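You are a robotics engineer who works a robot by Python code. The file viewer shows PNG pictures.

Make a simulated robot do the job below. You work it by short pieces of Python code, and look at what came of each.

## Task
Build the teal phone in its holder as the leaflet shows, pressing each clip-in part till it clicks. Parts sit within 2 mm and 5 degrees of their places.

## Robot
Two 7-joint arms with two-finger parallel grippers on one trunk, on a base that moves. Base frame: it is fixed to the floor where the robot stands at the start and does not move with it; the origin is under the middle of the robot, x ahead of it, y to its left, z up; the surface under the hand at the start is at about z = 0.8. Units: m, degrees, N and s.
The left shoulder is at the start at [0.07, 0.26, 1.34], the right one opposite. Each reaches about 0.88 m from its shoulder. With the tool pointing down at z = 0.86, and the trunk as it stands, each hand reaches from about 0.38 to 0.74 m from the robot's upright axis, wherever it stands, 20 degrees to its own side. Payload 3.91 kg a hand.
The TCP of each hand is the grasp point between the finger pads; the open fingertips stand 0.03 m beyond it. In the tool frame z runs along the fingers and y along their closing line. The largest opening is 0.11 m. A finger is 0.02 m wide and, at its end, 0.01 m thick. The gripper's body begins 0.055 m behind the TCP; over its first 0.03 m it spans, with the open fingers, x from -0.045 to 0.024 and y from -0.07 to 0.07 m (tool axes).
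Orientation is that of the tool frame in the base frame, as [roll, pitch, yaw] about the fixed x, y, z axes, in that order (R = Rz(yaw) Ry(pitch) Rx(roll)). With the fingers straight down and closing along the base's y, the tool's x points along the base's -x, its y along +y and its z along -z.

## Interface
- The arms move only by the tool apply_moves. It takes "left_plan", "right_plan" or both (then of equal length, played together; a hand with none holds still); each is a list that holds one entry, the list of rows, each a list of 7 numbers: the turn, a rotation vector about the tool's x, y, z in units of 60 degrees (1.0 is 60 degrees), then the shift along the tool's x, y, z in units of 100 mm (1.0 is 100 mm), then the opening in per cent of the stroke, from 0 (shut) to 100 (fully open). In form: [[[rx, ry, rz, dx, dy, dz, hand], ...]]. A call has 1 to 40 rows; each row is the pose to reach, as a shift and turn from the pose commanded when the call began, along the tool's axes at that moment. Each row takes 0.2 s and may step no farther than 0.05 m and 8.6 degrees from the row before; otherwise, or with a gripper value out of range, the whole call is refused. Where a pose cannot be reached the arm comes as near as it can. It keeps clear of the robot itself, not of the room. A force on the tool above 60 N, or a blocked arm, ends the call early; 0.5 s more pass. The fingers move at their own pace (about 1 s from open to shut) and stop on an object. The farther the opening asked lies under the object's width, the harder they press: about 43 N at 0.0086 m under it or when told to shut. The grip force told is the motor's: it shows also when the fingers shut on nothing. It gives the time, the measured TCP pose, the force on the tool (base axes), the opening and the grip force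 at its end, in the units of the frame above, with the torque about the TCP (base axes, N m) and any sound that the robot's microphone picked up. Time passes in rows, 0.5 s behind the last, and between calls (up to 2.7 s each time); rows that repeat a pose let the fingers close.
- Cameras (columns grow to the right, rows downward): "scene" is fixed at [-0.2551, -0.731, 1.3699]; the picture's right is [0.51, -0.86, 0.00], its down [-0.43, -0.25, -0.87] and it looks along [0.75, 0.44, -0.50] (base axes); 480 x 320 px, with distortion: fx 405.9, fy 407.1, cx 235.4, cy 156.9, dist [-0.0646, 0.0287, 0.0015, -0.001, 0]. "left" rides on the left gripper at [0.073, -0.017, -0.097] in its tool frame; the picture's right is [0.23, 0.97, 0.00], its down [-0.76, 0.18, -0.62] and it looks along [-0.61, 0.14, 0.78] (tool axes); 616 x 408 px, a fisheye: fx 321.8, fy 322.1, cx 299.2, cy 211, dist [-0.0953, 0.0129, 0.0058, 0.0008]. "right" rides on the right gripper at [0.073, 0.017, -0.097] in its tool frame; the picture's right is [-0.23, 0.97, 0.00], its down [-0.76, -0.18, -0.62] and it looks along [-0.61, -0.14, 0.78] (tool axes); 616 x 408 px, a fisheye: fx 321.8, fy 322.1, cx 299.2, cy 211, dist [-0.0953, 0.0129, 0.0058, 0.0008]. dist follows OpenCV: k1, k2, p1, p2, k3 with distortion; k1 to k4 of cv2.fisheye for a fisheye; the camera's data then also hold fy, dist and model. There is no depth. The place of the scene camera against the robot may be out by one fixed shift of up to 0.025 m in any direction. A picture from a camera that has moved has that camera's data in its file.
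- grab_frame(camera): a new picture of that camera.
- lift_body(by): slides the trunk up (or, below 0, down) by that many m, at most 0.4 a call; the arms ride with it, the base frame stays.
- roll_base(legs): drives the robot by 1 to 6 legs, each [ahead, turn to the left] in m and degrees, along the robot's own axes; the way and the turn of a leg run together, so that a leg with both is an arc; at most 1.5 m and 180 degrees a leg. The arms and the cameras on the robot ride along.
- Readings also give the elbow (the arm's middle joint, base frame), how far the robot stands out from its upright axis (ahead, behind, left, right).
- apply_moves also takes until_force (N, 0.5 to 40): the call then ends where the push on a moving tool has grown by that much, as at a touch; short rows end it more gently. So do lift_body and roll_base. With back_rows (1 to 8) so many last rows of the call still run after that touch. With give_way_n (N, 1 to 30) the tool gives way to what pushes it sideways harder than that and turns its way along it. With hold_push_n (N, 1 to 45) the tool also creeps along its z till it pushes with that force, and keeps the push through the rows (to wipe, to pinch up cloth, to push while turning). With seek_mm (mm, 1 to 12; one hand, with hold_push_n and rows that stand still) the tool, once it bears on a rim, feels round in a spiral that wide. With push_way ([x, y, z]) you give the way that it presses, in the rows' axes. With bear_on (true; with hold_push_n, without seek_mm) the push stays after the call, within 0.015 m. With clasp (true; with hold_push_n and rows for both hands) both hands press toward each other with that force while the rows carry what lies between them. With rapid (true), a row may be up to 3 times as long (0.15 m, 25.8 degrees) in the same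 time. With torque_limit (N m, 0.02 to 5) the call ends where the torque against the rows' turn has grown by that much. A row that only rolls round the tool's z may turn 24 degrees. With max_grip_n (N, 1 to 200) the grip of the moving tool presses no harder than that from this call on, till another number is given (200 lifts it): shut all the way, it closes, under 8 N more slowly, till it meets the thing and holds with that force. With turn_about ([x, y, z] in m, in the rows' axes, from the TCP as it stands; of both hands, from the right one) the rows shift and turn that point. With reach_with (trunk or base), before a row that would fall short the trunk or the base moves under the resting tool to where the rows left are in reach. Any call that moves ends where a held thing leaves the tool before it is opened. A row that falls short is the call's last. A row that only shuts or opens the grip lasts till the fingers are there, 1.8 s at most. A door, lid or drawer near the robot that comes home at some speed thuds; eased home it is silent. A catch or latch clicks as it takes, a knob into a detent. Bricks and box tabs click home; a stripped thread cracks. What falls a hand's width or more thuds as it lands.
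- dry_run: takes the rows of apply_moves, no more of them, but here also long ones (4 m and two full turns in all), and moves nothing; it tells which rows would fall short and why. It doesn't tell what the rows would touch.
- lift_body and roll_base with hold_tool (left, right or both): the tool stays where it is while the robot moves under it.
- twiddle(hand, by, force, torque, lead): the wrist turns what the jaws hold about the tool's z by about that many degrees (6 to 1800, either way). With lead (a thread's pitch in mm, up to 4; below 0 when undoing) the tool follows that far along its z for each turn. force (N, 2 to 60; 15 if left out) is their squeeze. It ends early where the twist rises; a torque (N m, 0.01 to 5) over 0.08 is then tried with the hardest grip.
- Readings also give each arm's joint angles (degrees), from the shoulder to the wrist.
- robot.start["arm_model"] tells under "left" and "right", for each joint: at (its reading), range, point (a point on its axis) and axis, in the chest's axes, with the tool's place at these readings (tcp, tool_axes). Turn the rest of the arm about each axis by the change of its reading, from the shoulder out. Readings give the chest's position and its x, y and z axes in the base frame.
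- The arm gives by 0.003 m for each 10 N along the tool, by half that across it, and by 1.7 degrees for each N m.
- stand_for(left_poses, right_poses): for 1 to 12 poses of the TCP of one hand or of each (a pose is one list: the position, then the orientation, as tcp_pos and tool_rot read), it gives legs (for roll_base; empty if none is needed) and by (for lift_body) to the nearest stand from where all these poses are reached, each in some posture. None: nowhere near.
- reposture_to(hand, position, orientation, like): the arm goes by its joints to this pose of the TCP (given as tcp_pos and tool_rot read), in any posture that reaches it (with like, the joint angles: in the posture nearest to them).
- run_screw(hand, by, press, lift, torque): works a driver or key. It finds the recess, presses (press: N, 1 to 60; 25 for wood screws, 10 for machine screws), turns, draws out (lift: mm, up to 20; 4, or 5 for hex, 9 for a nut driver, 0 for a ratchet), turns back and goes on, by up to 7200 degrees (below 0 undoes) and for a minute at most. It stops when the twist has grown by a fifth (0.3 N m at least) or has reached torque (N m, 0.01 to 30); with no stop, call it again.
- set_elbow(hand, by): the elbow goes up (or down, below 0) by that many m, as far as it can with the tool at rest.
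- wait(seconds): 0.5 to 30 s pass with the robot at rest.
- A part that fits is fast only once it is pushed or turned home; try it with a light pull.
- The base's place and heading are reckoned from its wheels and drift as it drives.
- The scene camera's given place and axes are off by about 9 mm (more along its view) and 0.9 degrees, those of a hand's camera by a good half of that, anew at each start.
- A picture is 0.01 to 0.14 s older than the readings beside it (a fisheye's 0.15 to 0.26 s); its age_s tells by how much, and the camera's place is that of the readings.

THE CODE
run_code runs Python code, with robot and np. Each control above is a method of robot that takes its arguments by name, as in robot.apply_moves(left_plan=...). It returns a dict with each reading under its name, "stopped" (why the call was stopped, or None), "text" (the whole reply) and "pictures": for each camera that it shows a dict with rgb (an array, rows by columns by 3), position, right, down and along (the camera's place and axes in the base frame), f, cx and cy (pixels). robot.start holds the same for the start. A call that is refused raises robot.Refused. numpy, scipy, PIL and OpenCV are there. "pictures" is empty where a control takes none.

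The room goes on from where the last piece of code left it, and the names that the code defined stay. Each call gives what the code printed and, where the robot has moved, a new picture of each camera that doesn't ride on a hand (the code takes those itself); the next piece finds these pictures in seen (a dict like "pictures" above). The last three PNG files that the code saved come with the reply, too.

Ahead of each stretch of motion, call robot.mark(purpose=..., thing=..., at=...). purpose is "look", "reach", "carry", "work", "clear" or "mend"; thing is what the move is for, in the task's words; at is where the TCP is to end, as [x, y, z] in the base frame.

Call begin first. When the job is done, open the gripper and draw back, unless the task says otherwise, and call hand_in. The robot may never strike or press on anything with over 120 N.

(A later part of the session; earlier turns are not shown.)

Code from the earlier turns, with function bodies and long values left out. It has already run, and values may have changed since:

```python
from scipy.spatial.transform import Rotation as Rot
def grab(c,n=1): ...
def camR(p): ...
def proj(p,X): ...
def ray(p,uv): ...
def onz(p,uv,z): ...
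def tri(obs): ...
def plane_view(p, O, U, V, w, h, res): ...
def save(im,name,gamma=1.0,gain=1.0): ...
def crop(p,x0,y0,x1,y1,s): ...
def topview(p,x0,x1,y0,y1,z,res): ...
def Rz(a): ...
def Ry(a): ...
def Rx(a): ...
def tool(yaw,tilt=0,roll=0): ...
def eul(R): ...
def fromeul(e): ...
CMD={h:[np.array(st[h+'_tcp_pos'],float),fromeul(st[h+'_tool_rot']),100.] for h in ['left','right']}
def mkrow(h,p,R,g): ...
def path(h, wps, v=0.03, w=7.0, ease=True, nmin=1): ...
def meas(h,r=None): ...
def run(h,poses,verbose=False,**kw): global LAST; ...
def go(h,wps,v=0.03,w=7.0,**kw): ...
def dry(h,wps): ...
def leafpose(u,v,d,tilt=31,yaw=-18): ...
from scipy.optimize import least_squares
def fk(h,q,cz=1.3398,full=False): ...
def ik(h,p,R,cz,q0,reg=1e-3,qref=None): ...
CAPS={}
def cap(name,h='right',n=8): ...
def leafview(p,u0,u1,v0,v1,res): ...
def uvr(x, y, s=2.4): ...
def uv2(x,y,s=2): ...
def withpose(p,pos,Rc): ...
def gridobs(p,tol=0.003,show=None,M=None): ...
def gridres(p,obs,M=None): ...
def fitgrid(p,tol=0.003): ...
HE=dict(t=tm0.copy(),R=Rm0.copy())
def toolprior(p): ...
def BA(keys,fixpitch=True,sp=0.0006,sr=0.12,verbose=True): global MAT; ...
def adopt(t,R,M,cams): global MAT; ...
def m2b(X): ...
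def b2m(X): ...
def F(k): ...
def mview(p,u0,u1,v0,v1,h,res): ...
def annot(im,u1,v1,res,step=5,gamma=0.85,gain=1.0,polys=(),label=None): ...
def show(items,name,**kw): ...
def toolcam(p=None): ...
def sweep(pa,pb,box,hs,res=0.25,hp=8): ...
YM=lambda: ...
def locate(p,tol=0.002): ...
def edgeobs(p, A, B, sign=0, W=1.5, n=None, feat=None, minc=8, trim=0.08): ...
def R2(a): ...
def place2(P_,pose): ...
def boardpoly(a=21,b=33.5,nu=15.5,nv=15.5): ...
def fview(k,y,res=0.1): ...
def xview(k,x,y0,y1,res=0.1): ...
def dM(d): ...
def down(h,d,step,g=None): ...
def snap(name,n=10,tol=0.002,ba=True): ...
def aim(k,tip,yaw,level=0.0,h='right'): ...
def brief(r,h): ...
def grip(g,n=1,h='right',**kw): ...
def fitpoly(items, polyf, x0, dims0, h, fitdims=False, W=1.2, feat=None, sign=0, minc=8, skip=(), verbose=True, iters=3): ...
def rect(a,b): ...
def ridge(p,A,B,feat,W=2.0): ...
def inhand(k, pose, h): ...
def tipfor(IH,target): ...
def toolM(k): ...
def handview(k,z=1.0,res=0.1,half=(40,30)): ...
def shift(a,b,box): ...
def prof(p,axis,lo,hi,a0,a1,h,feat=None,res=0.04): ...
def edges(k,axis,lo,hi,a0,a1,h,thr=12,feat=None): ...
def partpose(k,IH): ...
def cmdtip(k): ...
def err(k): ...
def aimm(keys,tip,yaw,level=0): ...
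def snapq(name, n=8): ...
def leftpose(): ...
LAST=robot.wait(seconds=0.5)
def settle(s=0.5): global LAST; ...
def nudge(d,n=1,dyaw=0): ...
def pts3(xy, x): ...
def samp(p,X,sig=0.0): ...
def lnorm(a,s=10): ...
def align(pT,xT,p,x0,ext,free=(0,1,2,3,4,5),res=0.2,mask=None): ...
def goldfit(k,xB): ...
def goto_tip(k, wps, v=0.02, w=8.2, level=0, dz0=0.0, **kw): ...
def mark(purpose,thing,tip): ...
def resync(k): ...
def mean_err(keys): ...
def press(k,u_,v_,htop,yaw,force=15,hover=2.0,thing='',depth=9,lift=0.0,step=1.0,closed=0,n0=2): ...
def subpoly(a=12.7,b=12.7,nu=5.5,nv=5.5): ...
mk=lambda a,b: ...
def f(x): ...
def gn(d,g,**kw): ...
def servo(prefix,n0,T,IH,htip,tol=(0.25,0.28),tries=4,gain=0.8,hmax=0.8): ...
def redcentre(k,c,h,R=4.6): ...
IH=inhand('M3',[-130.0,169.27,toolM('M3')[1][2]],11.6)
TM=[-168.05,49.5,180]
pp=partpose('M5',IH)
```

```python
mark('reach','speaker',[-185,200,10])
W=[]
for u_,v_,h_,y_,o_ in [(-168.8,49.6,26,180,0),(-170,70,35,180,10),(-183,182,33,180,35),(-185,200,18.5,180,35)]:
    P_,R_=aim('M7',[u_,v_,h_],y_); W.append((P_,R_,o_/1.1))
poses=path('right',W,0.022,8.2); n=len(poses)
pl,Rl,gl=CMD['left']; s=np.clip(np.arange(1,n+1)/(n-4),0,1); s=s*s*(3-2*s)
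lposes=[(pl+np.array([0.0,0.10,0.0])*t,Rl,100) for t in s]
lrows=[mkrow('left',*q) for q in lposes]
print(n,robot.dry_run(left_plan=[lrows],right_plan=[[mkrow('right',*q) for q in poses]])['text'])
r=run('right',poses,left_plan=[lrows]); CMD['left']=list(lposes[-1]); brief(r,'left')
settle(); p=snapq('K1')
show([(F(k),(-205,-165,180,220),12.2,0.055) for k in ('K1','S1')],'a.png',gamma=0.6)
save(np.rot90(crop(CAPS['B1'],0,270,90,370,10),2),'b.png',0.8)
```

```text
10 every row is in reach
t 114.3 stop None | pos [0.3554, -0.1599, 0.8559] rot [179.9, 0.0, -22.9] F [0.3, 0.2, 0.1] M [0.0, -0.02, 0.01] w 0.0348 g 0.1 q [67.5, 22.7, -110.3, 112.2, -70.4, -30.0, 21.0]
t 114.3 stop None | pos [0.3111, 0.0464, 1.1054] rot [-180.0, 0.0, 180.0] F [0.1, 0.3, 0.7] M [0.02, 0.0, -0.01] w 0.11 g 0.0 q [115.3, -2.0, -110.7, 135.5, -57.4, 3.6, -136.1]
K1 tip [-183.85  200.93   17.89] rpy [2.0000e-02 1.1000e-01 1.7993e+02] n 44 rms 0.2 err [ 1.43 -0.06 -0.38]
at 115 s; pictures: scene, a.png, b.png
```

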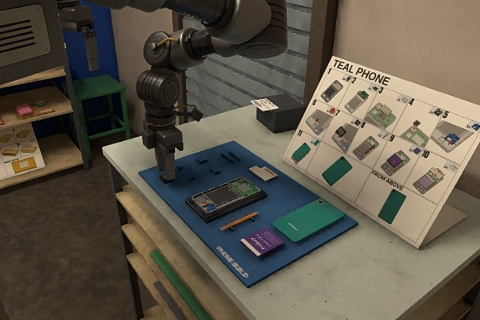

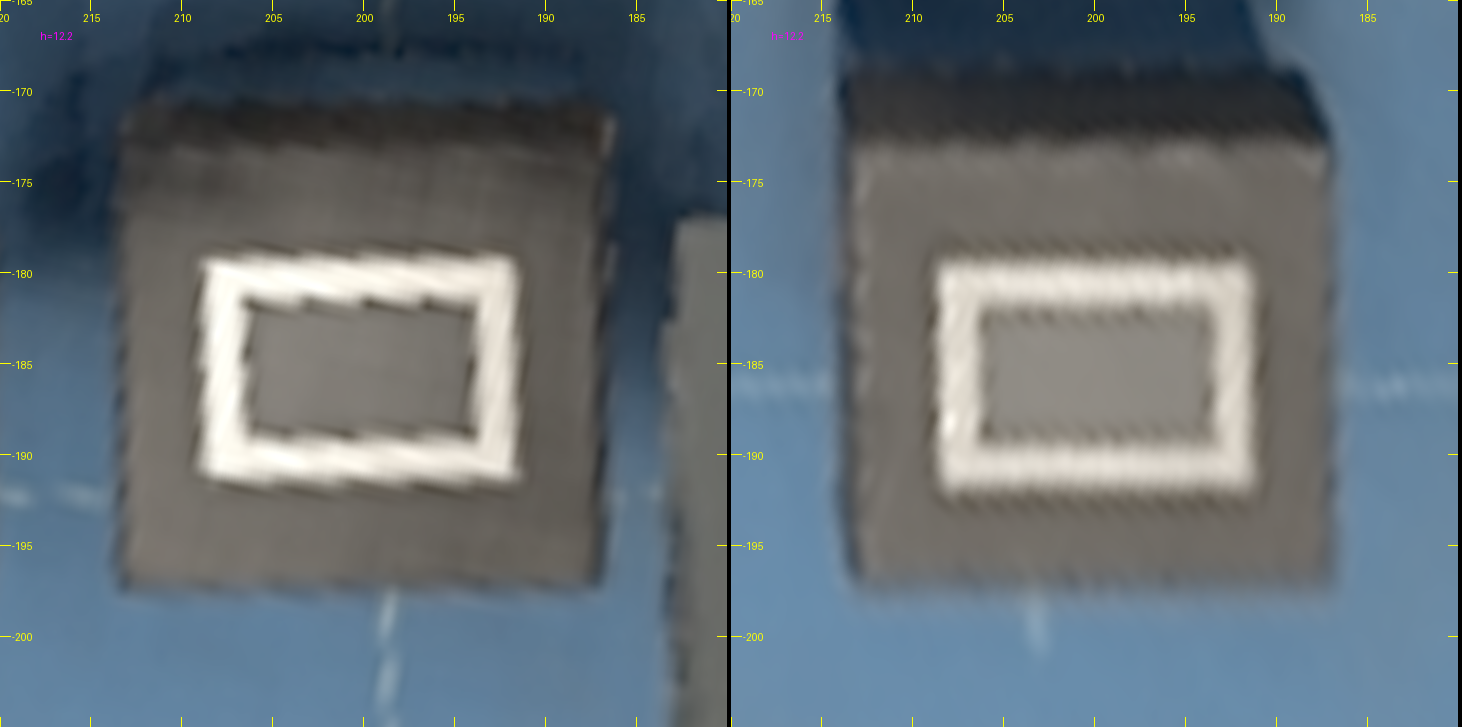

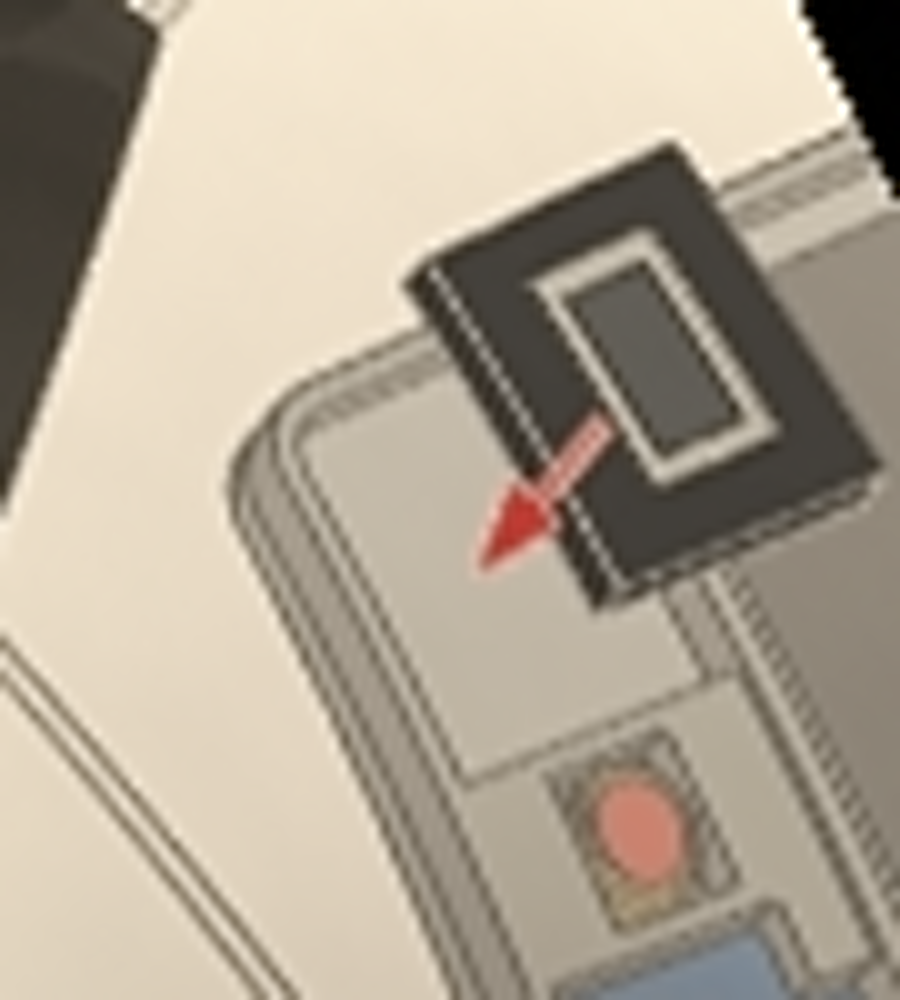

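```python
r=goto_tip('K1',[(-185,200.1,10.5,180,None)],v=0.004); settle()
p=snapq('K2')
```

```text
t 115.9 stop None | pos [0.3538, -0.1599, 0.8485] rot [179.9, -0.1, -22.9] F [0.2, -0.5, 0.0] M [0.01, 0.03, -0.01] w 0.0348 g 0.0 q [66.6, 22.8, -110.6, 111.4, -69.6, -30.7, 19.9]
K2 tip [-185.16  199.61   10.92] rpy [-0.0000e+00  1.0000e-01  1.7991e+02] n 44 rms 0.21 err [ 1.27 -0.55  0.04]
at 116 s; pictures: scene
```

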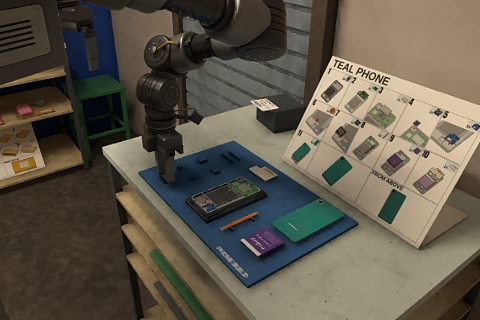

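```python
p_,R_,g_=CMD['right']; P2=p_+dM([0,0.3,-1.1])
r=run('right',[(P2,R_,g_),(P2,R_,0),(P2,R_,0),(P2,R_,0),(P2,R_,0)],max_grip_n=12); settle(); brief(LAST,'right')
p=snapq('K3')
XK=np.array([-185.0,200.1,0,12.6,0,0])
xk=align(F('K2'),XK,F('K3'),XK,(-9,9,-11,11),free=(0,1,2),res=0.15)
show([(F(k),(-205,-165,180,220),12.2,0.055) for k in ('K2','K3')],'a.png',gamma=0.6)
for k in ('K2','K3'): edges(k,0,-200,-167,194,206,12.2,thr=8)
```

```text
t 118.2 stop None | pos [0.3536, -0.1599, 0.8482] rot [179.9, 0.0, -22.7] F [-0.2, 0.1, 0.2] M [-0.01, 0.01, 0.06] w 0.0263 g 11.1 q [66.4, 22.7, -110.6, 111.2, -69.5, -30.8, 19.5]
   extra {'left_mean force': [-0.03, 0.09, -0.07], 'right_mean force': [-0.24, -0.37, 0.5]}
t 118.7 stop None | pos [0.3536, -0.1599, 0.8482] rot [179.9, 0.0, -22.7] F [0.1, 0.4, 0.6] M [0.0, 0.0, -0.01] w 0.0263 g 11.2 q [66.4, 22.7, -110.6, 111.2, -69.5, -30.8, 19.5]
   extra {'left_mean force': [-0.22, -0.31, 0.15], 'right_mean force': [-0.27, -0.48, 0.41]}
K3 tip [-185.86  199.91    9.61] rpy [-1.0000e-02  6.0000e-02 -1.7982e+02] n 44 rms 0.22 err [ 0.57 -0.55 -0.17]
align [-185.11  199.77   -0.37   12.6 ] slopes [0. 0.] rms 0.063 / 0.306
K2 u @194..206 h12.2 cam(-112,132): [(-197.66, -23), (-191.21, 154), (-189.34, -143), (-182.49, -12), (-181.27, 139), (-179.39, -144), (-170.48, 11), (-168.06, -9)]
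K3 u @194..206 h12.2 cam(-113,131): [(-197.86, -22), (-191.34, 144), (-189.48, -143), (-182.67, -12), (-181.42, 107), (-179.47, -106), (-170.56, 12)]
at 119 s; pictures: scene, a.png
```

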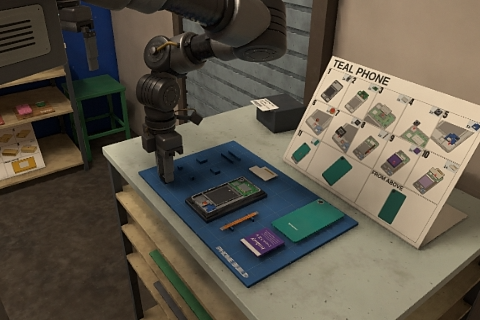

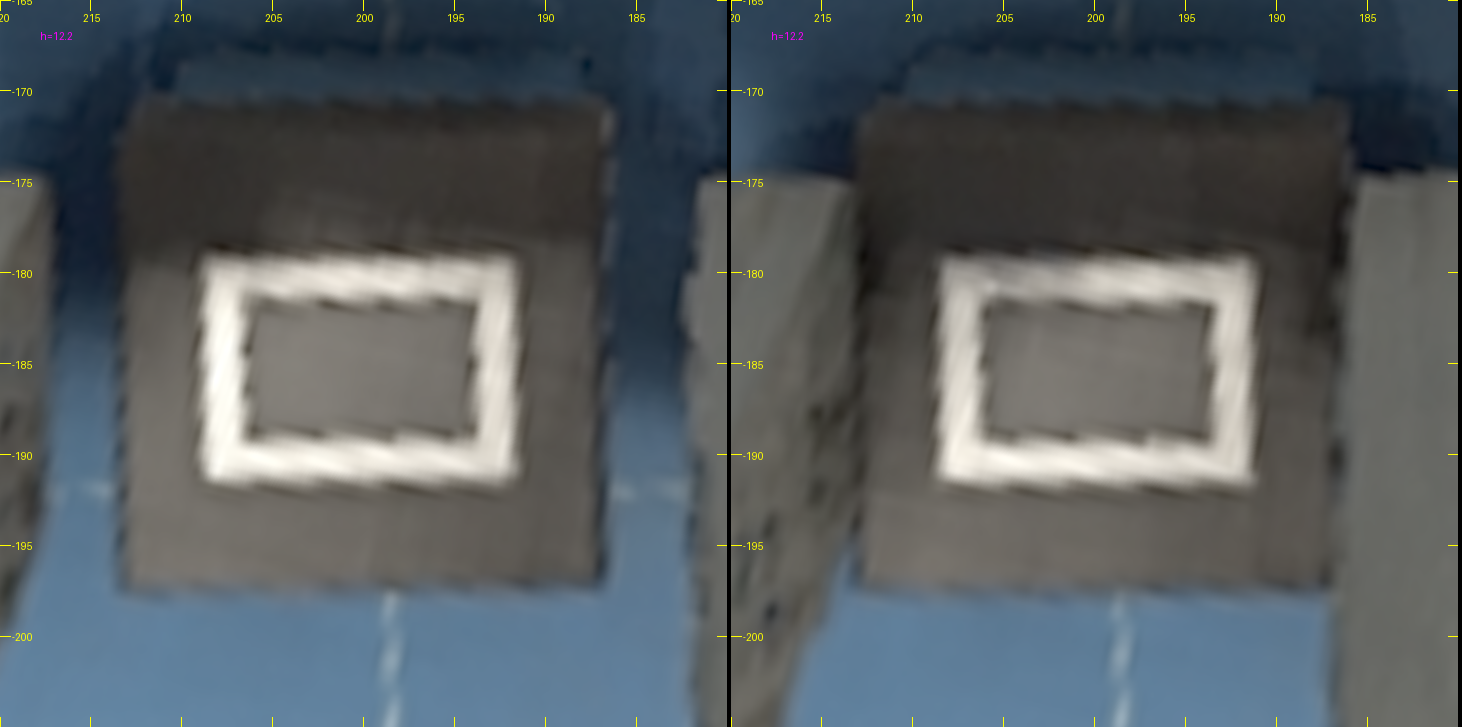

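```python
IH=inhand('K3',[-185.15,199.85,0.0],12.6); print(IH)
TK=[-168.0,70.3,0.1]
tp_,yw=tipfor(IH,TK); yw%=360; print(tp_,yw)
mark('carry','speaker',[*tp_,19.0])
r=goto_tip('K3',[(-185.8,199.9,19,180.2,0),(-184,185,31,180.2,0),(-170,82,32,yw,0),(tp_[0]+0.4,tp_[1],26,yw,0),(tp_[0]+0.4,tp_[1],21,yw,0)],v=0.022,max_grip_n=6); settle()
p=snapq('K4'); pp=partpose('K4',IH); print('part',pp.round(2))
xk=align(F('K2'),XK,F('K4'),[*pp,0,0],(-9,9,-11,11),free=(0,1,2),res=0.15)
show([(F('K4'),(-188,-148,40,95),17.5,0.045)],'a.png',gamma=0.7)
edges('K4',1,79,90,-150,-110,18.4); edges('K4',0,-157,-149,60,80,17.5);edges('K4',0,-186,-176,20,26,18.2);edges('K4',1,11,20,-150,-110,18.4)
```

```text
[-7.07493456e-01  5.82149065e-02  1.79819467e+02  2.99241369e+00]
[-168.70777001   70.35475018] 180.28053264210845
t 121.0 stop None | pos [0.3203, -0.2857, 0.8612] rot [180.0, 0.0, -22.6] F [-0.4, -0.5, -0.2] M [0.02, 0.01, -0.03] w 0.0267 g 5.5 q [67.1, 44.7, -113.5, 122.0, -62.9, -34.2, 5.0]
K4 tip [-167.62   70.42   21.99] rpy [-1.1000e-01  2.6000e-01 -1.7984e+02] n 99 rms 0.38 err [ 1.26 -0.49  0.82]
part [-1.6691e+02  7.0360e+01 -2.0000e-02  2.4980e+01]
align [-166.88   70.31   -0.18   24.98] slopes [0. 0.] rms 0.071 / 0.306
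K4 v @-150..-110 h18.4 cam(54,144): [(79.71, 52), (83.03, -27), (84.3, 57), (86.19, -18)]
K4 u @60..80 h17.5 cam(-95,144): [(-155.8, 30), (-154.53, -21), (-150.58, 30), (-149.24, -28)]
K4 u @20..26 h18.2 cam(-95,144): [(-183.06, 76), (-181.06, -105), (-178.03, 44)]
K4 v @-150..-110 h18.4 cam(54,144): [(14.47, 52), (16.43, -52), (17.38, 27)]
at 121 s; pictures: scene, a.png
```

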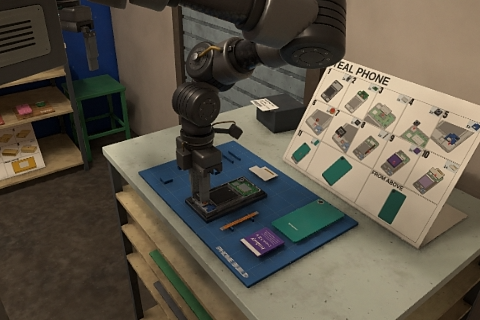

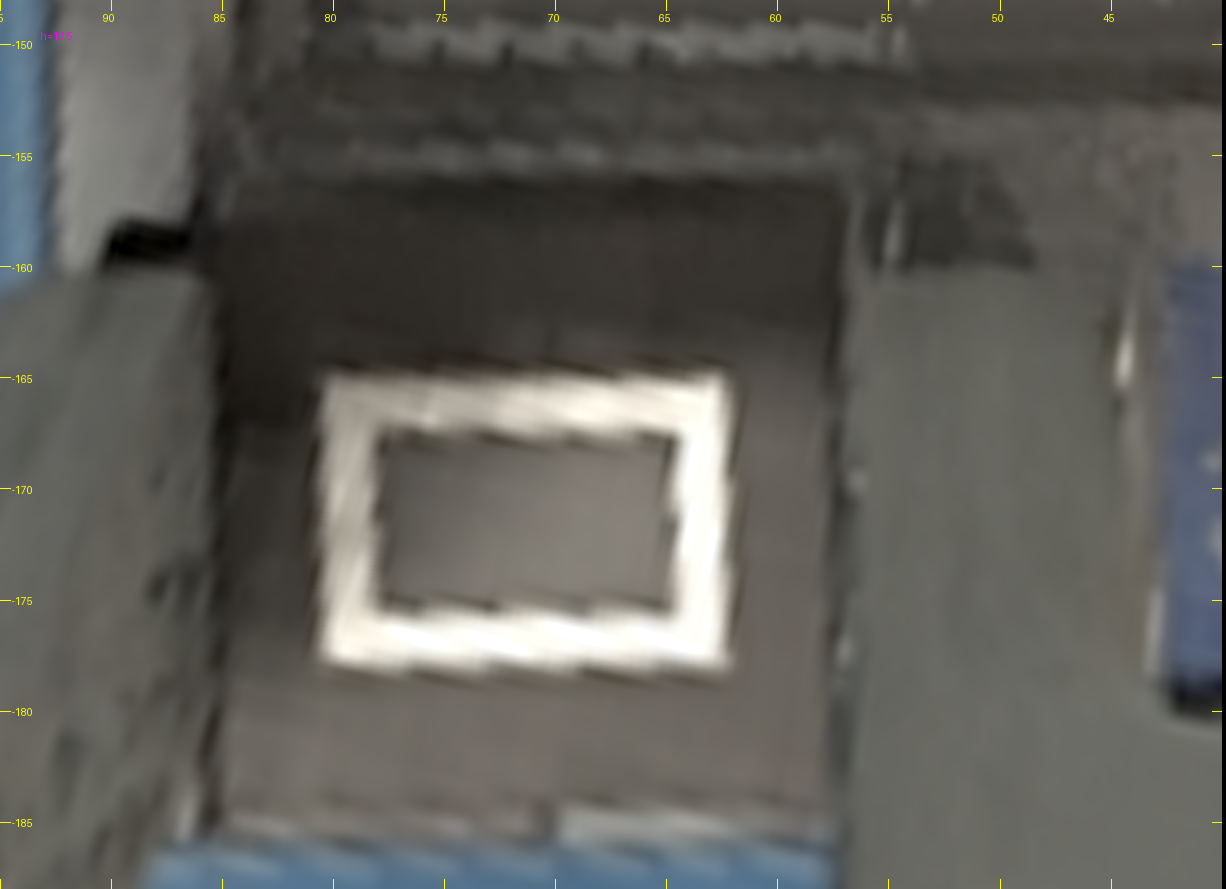

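```python
def snapq(name,n=8):
    p=cap(name,n=n); tp,tR=toolprior(p); q=withpose(p,tp+tR@HE['t'],tR@HE['R'])
    def cam(x): 
        R=Rot.from_rotvec(x[3:]).as_matrix()@tR; return withpose(p,tp+x[:3]+R@HE['t'],R@HE['R']),tp+x[:3],R
    for t in (0.0025,0.0007,None):
        obs=gridobs(q,t) if t else obs[np.abs(gridres(q,obs))<0.6]
        s=least_squares(lambda x:np.r_[gridres(cam(x)[0],obs)/0.35,x[:3]/0.001,x[3:]/np.radians(0.12)],np.zeros(6),loss='soft_l1',x_scale=0.001)
        q,p['tp'],p['tR']=cam(s.x)
    p['fit']=q; p['obs']=obs; t,e=toolM(name); print(name,'tip',t.round(2),'rpy',np.round(e,2).tolist(),'n',len(obs),'rms',gridres(q,obs).std().round(2),'err',err(name).round(2)); return p
np.set_printoptions(suppress=True)
TK=[-167.9,70.25,0.1]
gn([-0.6,-0.05,-2.5],0.5)
p=snapq('K5'); pp=partpose('K5',IH); print('part',pp.round(2),LAST['right_mean force'])
k=servo('K',5,TK,IH,19.3,tol=(0.55,0.55),tries=2,gain=0.8,hmax=1.0)
```

```text
t 121.9 stop None | pos [0.3194, -0.2843, 0.8581] rot [180.0, 0.0, -22.7] F [0.3, -0.3, 0.2] M [0.0, 0.0, -0.01] w 0.0267 g 5.9 q [66.6, 44.6, -113.5, 121.6, -62.5, -34.6, 4.6]
K5 tip [-168.52   70.32   19.27] rpy [0.09, 0.17, -179.8] n 84 rms 0.24 err [ 0.96 -0.54  0.6 ]
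part [-167.81   70.26    0.02   22.27] [0.21, -0.11, -0.22]
OK K5
at 122 s; pictures: scene
```

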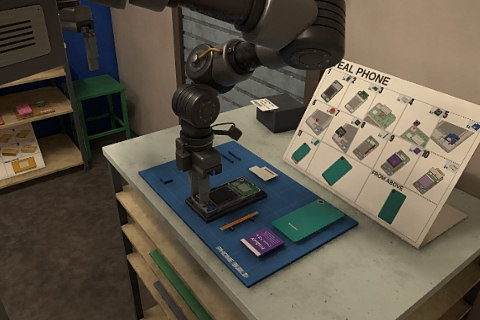

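```python
r=grip(31.5/1.1,max_grip_n=12); settle()
p=snapq('K6')
xk=align(F('K2'),XK,F('K6'),[-167.8,70.2,0,18.5,0,0],(-9,9,-11,11),free=(0,1,2,3),res=0.15)
show([(F('K6'),(-188,-148,40,95),17.5,0.045)],'a.png',gamma=0.7)
```

```text
t 124.0 stop None | pos [0.3195, -0.284, 0.8576] rot [180.0, 0.0, -22.7] F [-0.4, 0.5, 0.0] M [-0.02, 0.0, -0.02] w 0.0323 g 0.0 q [66.5, 44.6, -113.5, 121.5, -62.4, -34.5, 4.5]
   extra {'left_mean force': [0.02, -0.17, -0.01], 'right_mean force': [0.08, -0.09, -0.16]}
K6 tip [-168.6    70.9    18.09] rpy [-0.07, 0.14, -179.87] n 85 rms 0.33 err [ 0.88  0.04 -0.58]
align [-168.4    70.81   -0.59   17.9 ] slopes [0. 0.] rms 0.065 / 0.306
at 125 s; pictures: scene, a.png
```

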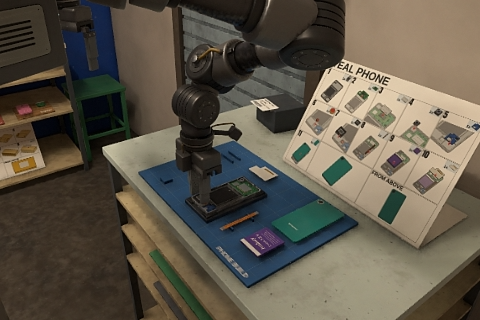

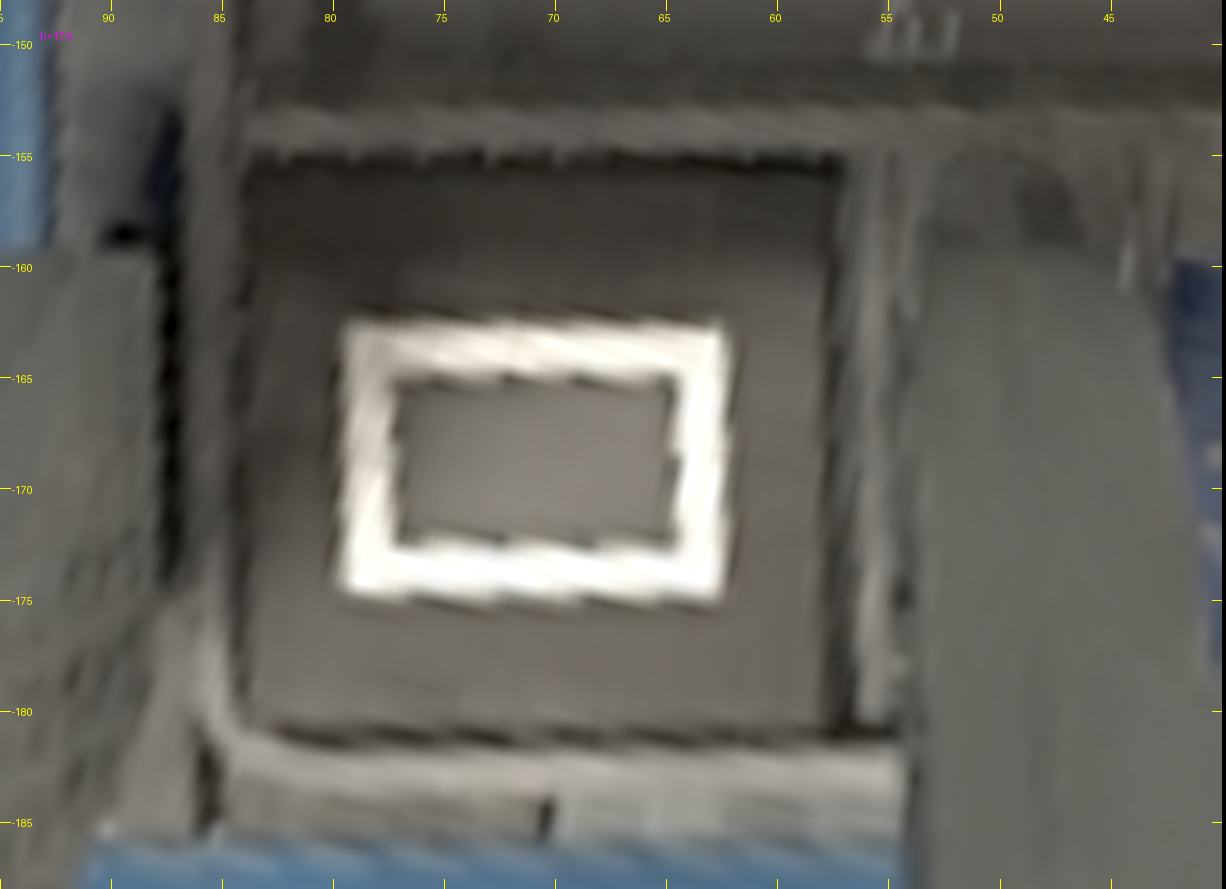

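```python
def press(k,u_,v_,htop,yaw,force=15,hover=2.0,thing='',depth=9,lift=0.0,step=1.0,closed=0,n0=3):
    Pt,Rt=aim(k,[u_,v_,htop+hover],yaw); p0,R0_,g0=CMD['right']
    mark('work',thing,[u_,v_,htop])
    zs=max(p0[2]+lift*1e-3,Pt[2]); poses=[]
    for i in range(n0):
        t=i/(n0-1); P_=p0+(Pt-p0)*t; P_[2]=zs if i<n0-1 else (zs+Pt[2])/2
        poses.append((P_,R0_@Rot.from_rotvec(Rot.from_matrix(R0_.T@Rt).as_rotvec()*t).as_matrix(),g0 if i==0 else closed))
    n=int(np.ceil((hover+depth)/step))
    poses+=[(Pt-np.array([0,0,1e-3*step*i]),Rt,closed) for i in range(n+1)]
    return run('right',poses,until_force=force,max_grip_n=30)
r=press('K6',-168.0,70.0,18.3,180.1,force=13,hover=2.5,thing='speaker',lift=3.5,n0=4)
settle(); brief(LAST,'right'); p=snapq('K7')
```

```text
t 128.9 stop stopped in row 14 (right hand): the force on the tool changed by as much as was asked; the commanded pose now lies on the row's line, as far along as the tool got | pos [0.3193, -0.288, 0.8567] rot [180.0, -0.2, -22.6] F [0.1, -0.4, 0.6] M [-0.01, 0.03, -0.01] w 0.0003 g 21.2 q [66.2, 44.9, -113.2, 121.4, -62.3, -34.8, 4.1]
   extra {'heard': 'snap'}
t 129.4 stop None | pos [0.3175, -0.2861, 0.856] rot [180.0, -0.2, -22.6] F [1.2, 0.8, 0.0] M [0.0, -0.02, -0.02] w 0.0003 g 21.2 q [66.1, 44.9, -113.3, 121.6, -62.4, -35.0, 4.3]
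   extra {'left_mean force': [-0.36, -0.04, 0.0], 'right_mean force': [0.6, 0.0, 0.87]}
K7 tip [-168.06   69.54   17.57] rpy [-0.03, 0.37, -179.88] n 92 rms 0.23 err [-1.38  0.51 -1.09]
at 129 s; pictures: scene
```

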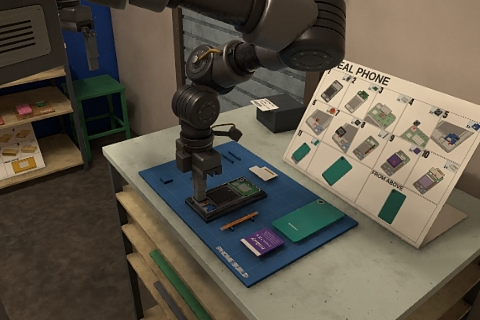

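```python
box=(-195,-65,-65,-15)
show([(F(k),box,9,0.12) for k in ('U4','V1','K7')],'a.png',gamma=0.8,step=5)
hs=np.arange(6,13,.05)
print('ends',sweep(F('U4'),F('V1'),(-184,-168,-47,-33),hs,res=0.15),sweep(F('U4'),F('V1'),(-160,-110,-47,-33),hs,res=0.15),sweep(F('B1'),F('V1'),(-92,-76,-47,-33),hs,res=0.15))
save(np.rot90(crop(CAPS['B1'],515,85,616,135,14),2),'b.png',0.8)
save(np.rot90(crop(CAPS['B5'],165,250,305,290,10),2),'c.png',0.8)
```

```text
ends (9.0, 0.89) (9.05, 0.731) (9.0, 0.9)
at 129 s; pictures: a.png, b.png, c.png
```

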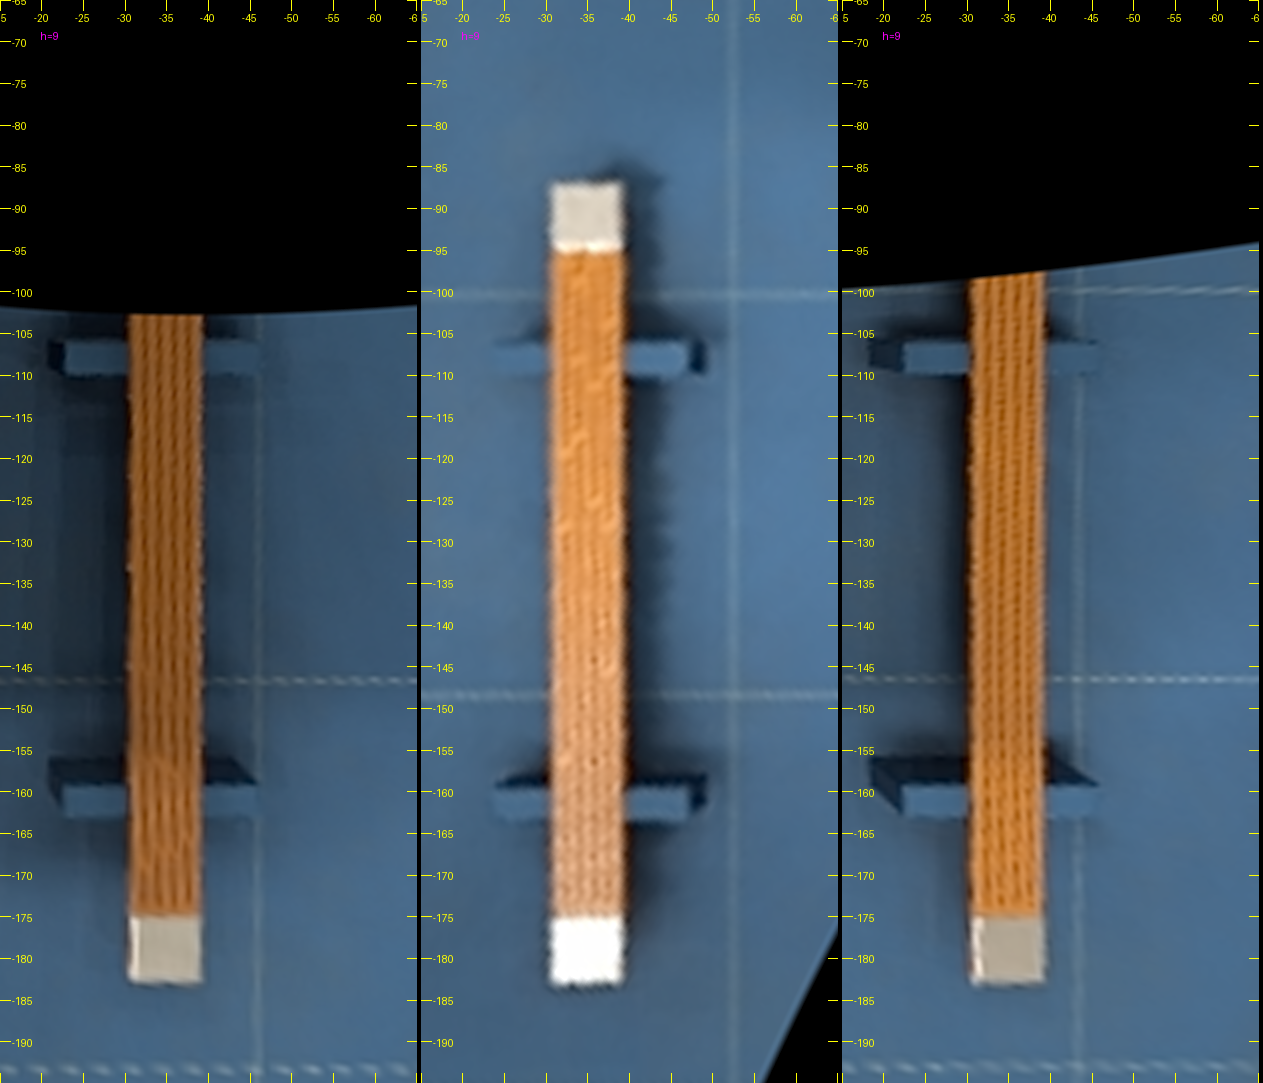

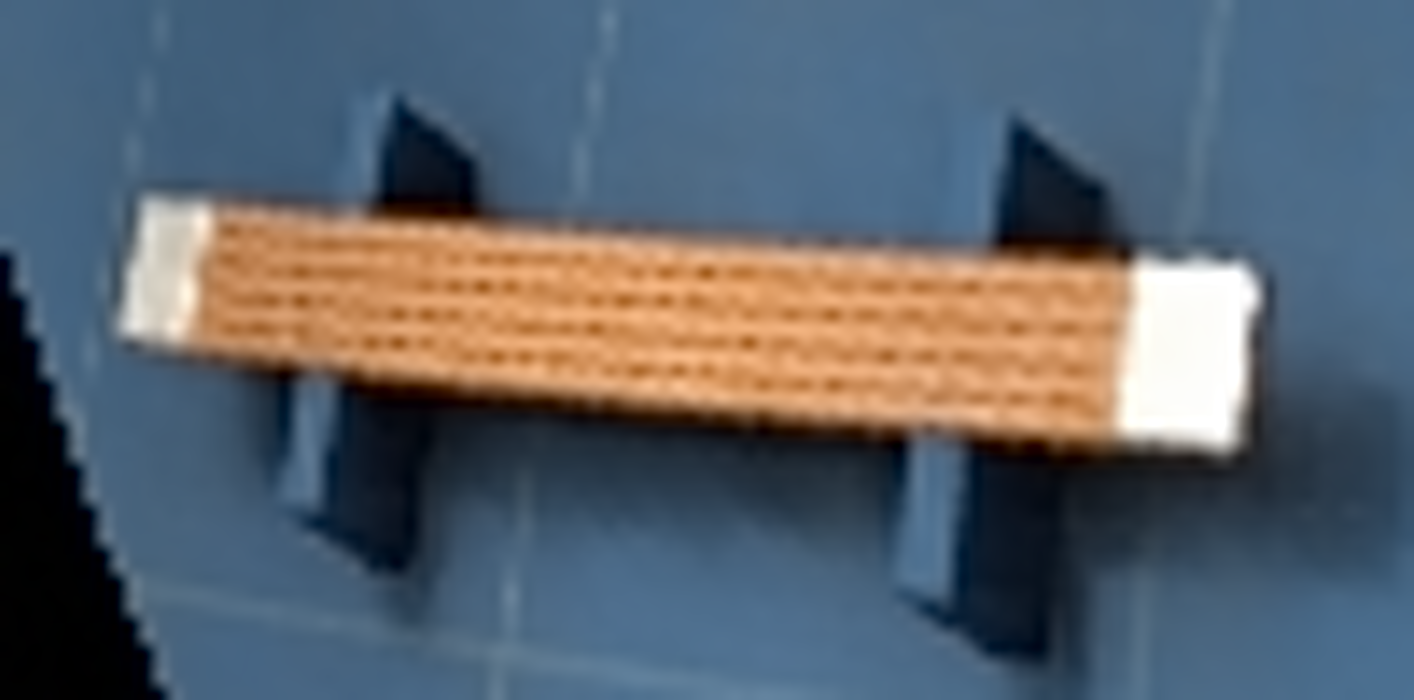

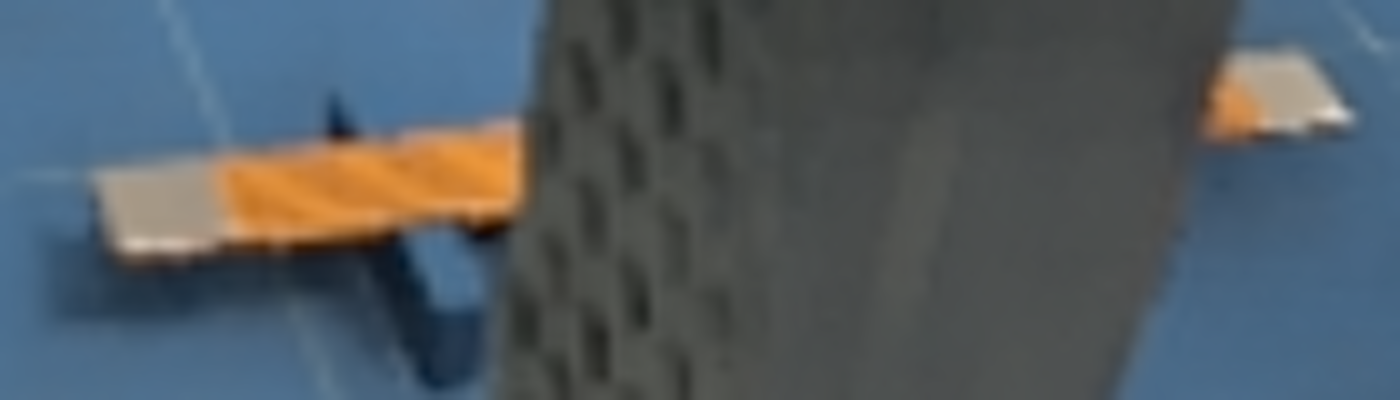

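```python
mark('reach','flex cable',[-135,-35,8])
r=goto_tip('K7',[(-168,69.5,26,180,0),(-163,52,34,180,6),(-139,-22,31,180,18),(-135,-35,16,180,18)],v=0.025)
settle(); p=snapq('X1')
save(np.rot90(crop(CAPS['X1'],0,0,616,408,2.4),2),'a.png',0.8)
show([(F('X1'),(-190,-60,-55,50),9,0.1),(F('X1'),(-190,-60,0,50),17.5,0.1)],'b.png',gamma=0.8)
```

```text
t 131.6 stop None | pos [0.3078, -0.396, 0.8543] rot [-179.8, 0.0, -22.5] F [0.0, 0.3, 0.6] M [0.06, 0.01, 0.01] w 0.0179 g 0.1 q [64.1, 63.6, -111.7, 117.8, -52.7, -29.7, -21.1]
X1 tip [-135.53  -35.16   15.58] rpy [0.03, 0.09, -179.67] n 83 rms 0.17 err [-1.91  0.35 -1.51]
at 132 s; pictures: scene, a.png, b.png
```

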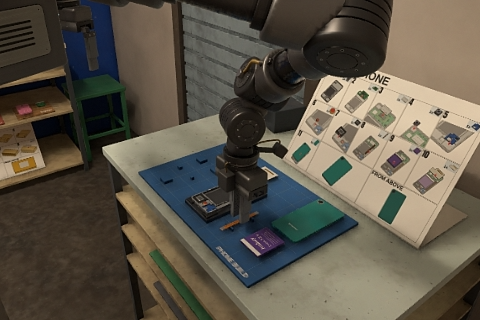

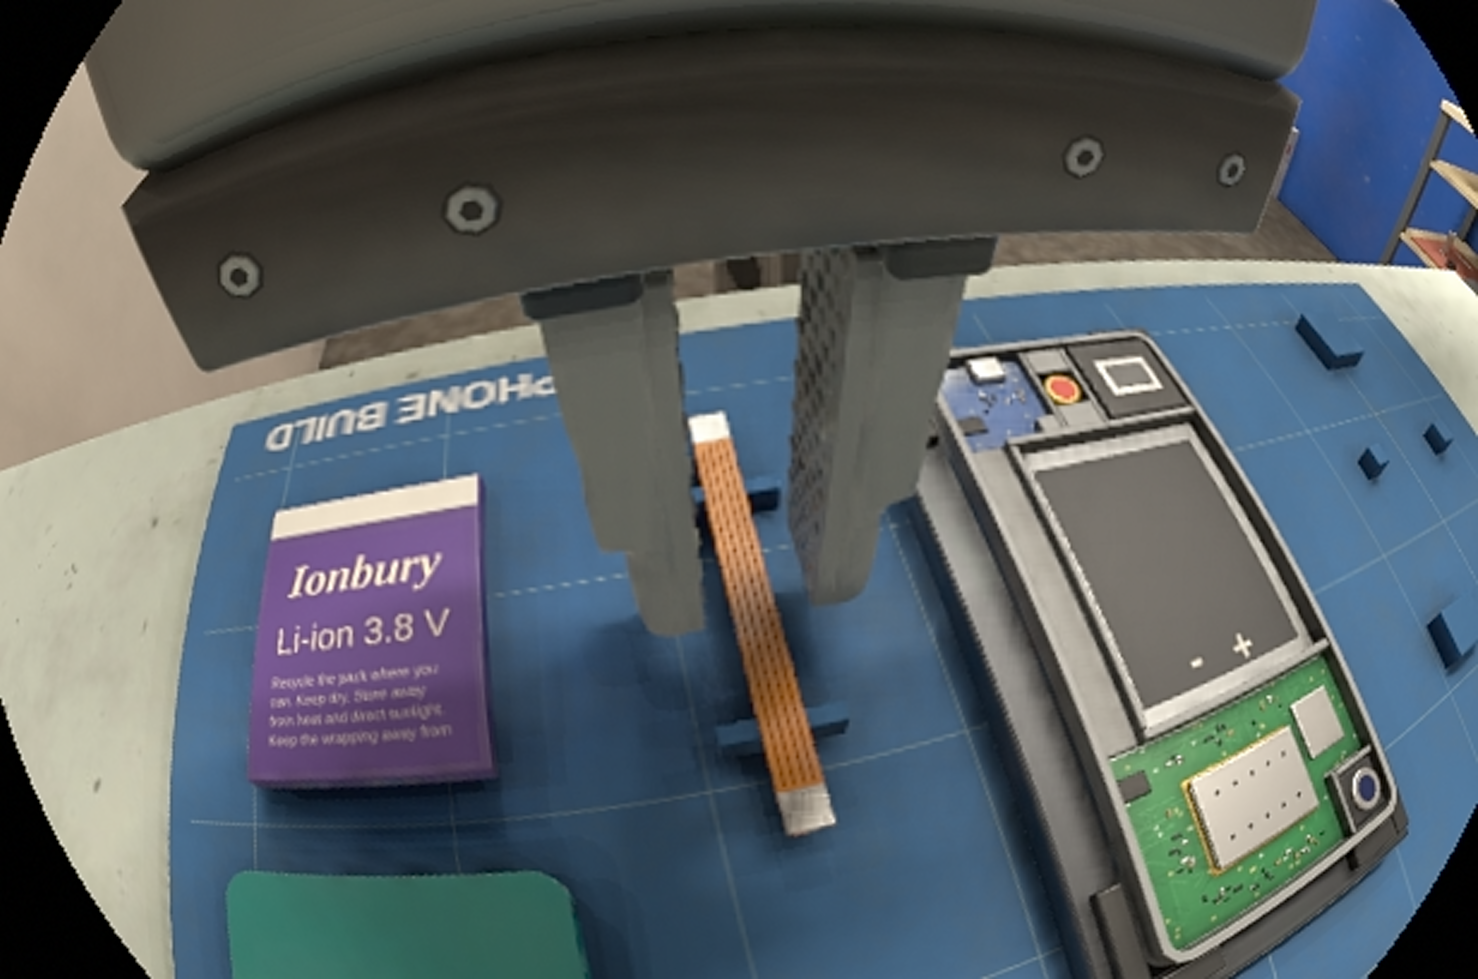

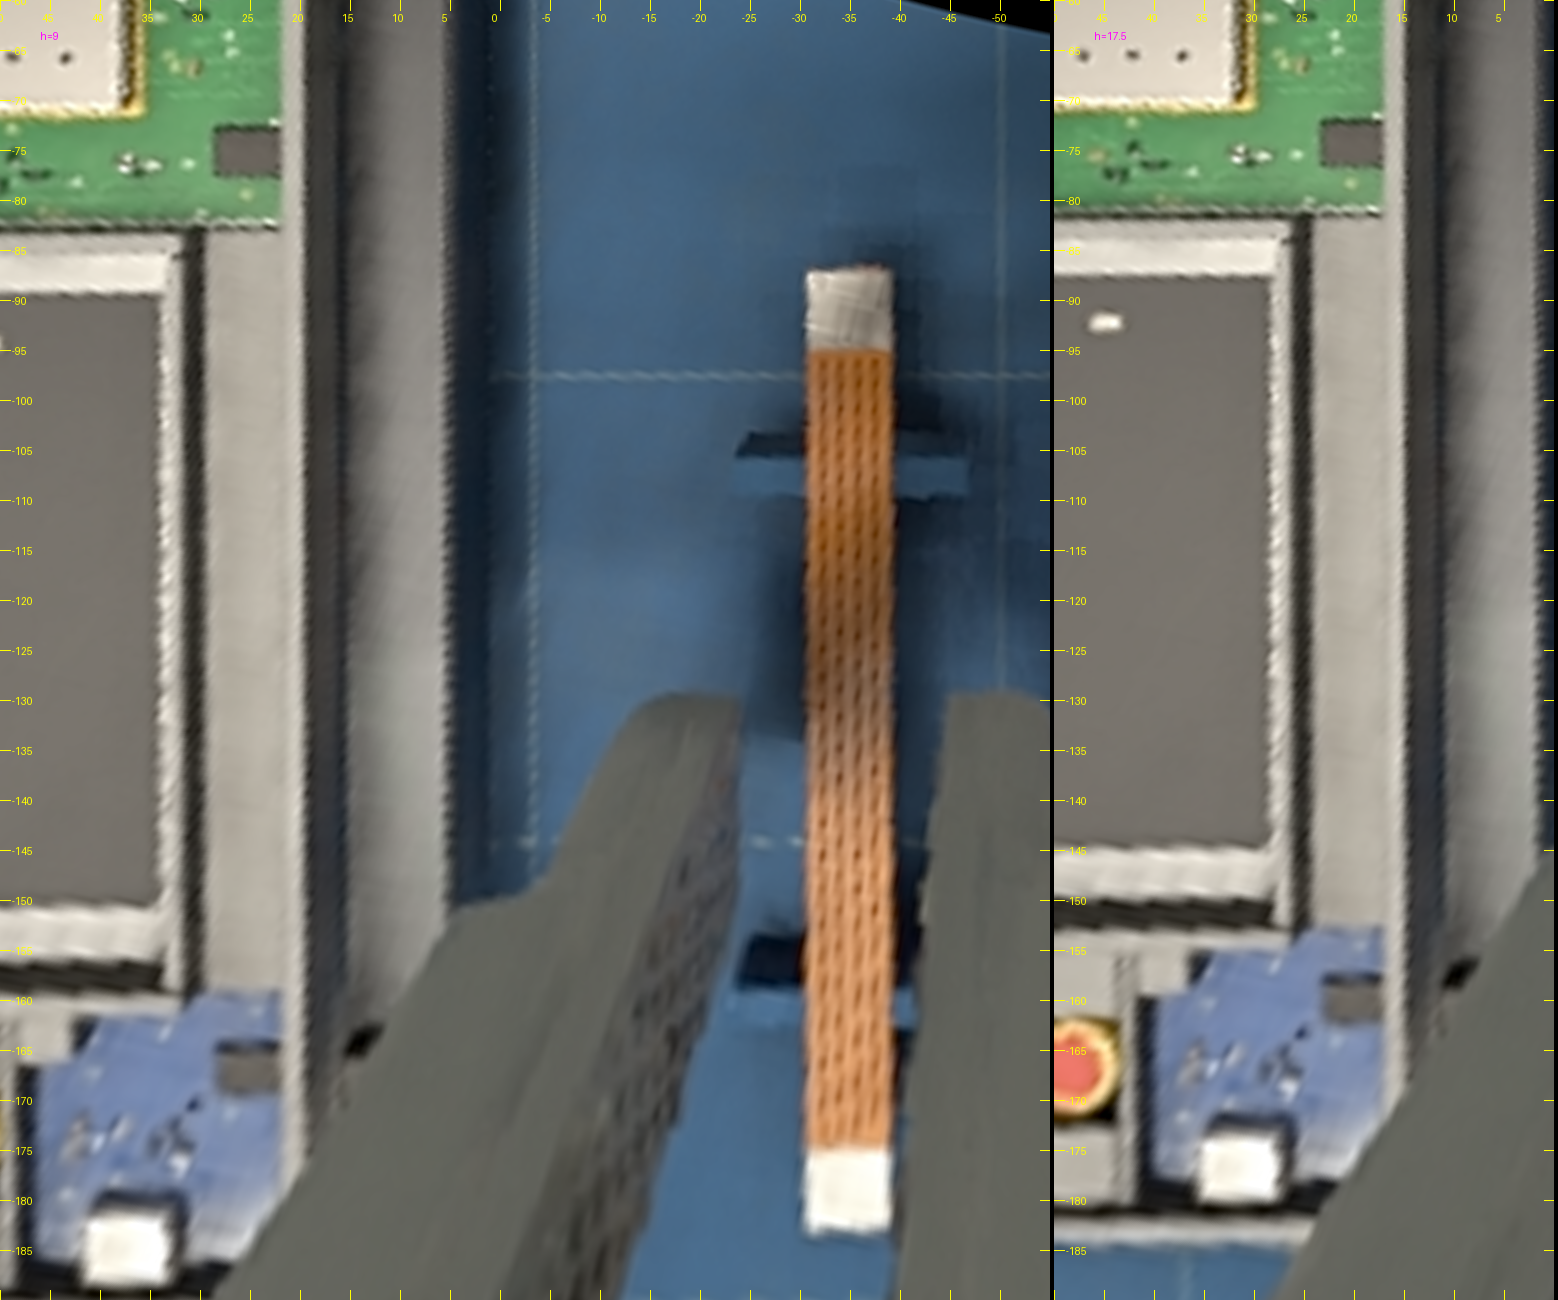

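```python
for k in ('M6','X1'):
    for h in (16,16.4,17): redcentre(k,(-167.8,49.3),h)
edges('X1',0,-80,-68,19,23,14.8,thr=8,feat=[-1,1,0]); edges('X1',1,15,28,-76,-73,14.8,thr=8,feat=[-1,1,0])
edges('X1',0,-168,-156,19,23,14.8,thr=8,feat=[-1,0,1]); edges('X1',1,15,28,-163.5,-161,14.8,thr=8,feat=[-1,0,1])
edges('X1',1,10,30,-105,-88,17.5); edges('X1',1,10,30,-148,-130,17.5); edges('V2',1,10,30,-105,-88,17.5); edges('V2',1,10,30,-148,-130,17.5);edges('K7',1,10,30,-148,-130,17.5);edges('K7',1,10,30,-118,-105,17.5)
edges('X1',1,-42,-28,-120,-97,9,feat=[1,0,-1]);edges('X1',1,-42,-28,-173,-150,9,feat=[1,0,-1]); edges('X1',0,-99,-83,-38,-32,9);edges('X1',0,-187,-171,-38,-32,9)
r=goto_tip('X1',[(-135,-35,8.2,180,None)],v=0.004); settle()
p=snapq('X2')
```

```text
M6 red [-167.83   49.24] dia 6.51
M6 red [-167.6    49.19] dia 6.5
M6 red [-167.25   49.11] dia 6.48
X1 red [-168.09   49.73] dia 6.05
X1 red [-167.73   49.4 ] dia 5.99
X1 red [-167.2   48.9] dia 5.89
X1 u @19..23 h14.8 cam(-63,137): [(-76.95, -34), (-72.07, 35)]
X1 v @-76..-73 h14.8 cam(-51,137): [(25.09, 38)]
X1 u @19..23 h14.8 cam(-63,137): [(-164.68, -27), (-159.76, 25)]
X1 v @-163.5..-161 h14.8 cam(-51,137): [(16.52, -9), (24.8, 31)]
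X1 v @-105..-88 h17.5 cam(-51,137): [(10.76, -30), (11.94, 23), (15.05, 150), (16.53, -21), (24.2, -123), (26.38, 136), (28.34, -122)]
X1 v @-148..-130 h17.5 cam(-51,137): [(10.89, -50), (15.01, 136), (16.53, -24), (24.21, -98), (26.37, 114), (28.38, -76)]
V2 v @-105..-88 h17.5 cam(7,168): [(13.88, 98), (15.79, -52), (16.66, 19), (24.61, -63), (25.57, 85), (26.57, -22), (27.25, 29), (29.72, -98)]
V2 v @-148..-130 h17.5 cam(7,168): [(11.46, 32), (13.81, 154), (15.59, -62), (16.52, 38), (24.52, -105), (25.49, 124), (27.05, 93), (29.67, -166)]
K7 v @-148..-130 h17.5 cam(54,139): [(14.02, 50), (16.03, -59), (16.97, 33), (19.93, 13), (27.23, -53), (28.28, 35)]
K7 v @-118..-105 h17.5 cam(54,139): [(13.99, 64), (15.98, -52), (17.09, 14), (18.31, -15), (19.48, 21), (22.66, -14), (25.47, 14), (27.19, -64), (28.24, 32)]
X1 v @-120..-97 h9 cam(-51,137): [(-39.15, 81), (-30.65, -93)]
X1 v @-173..-150 h9 cam(-51,137): [(-41.42, -13), (-39.16, 87), (-30.56, -96)]
X1 u @-38..-32 h9 cam(-63,137): [(-94.82, 38), (-93.58, 13), (-89.65, 15), (-88.15, 24), (-87.09, -121)]
X1 u @-38..-32 h9 cam(-63,137): [(-182.8, 119), (-174.95, -73)]
t 133.2 stop None | pos [0.3107, -0.3967, 0.8461] rot [-179.9, 0.0, -22.9] F [0.1, -0.2, -0.9] M [-0.01, -0.01, 0.0] w 0.0179 g 0.1 q [63.1, 63.1, -111.7, 116.5, -51.5, -29.8, -21.8]
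X2 tip [-134.61  -35.49    8.11] rpy [0.03, 0.08, 179.84] n 79 rms 0.18 err [-1.52 -0.14 -1.6 ]
at 134 s; pictures: scene
```

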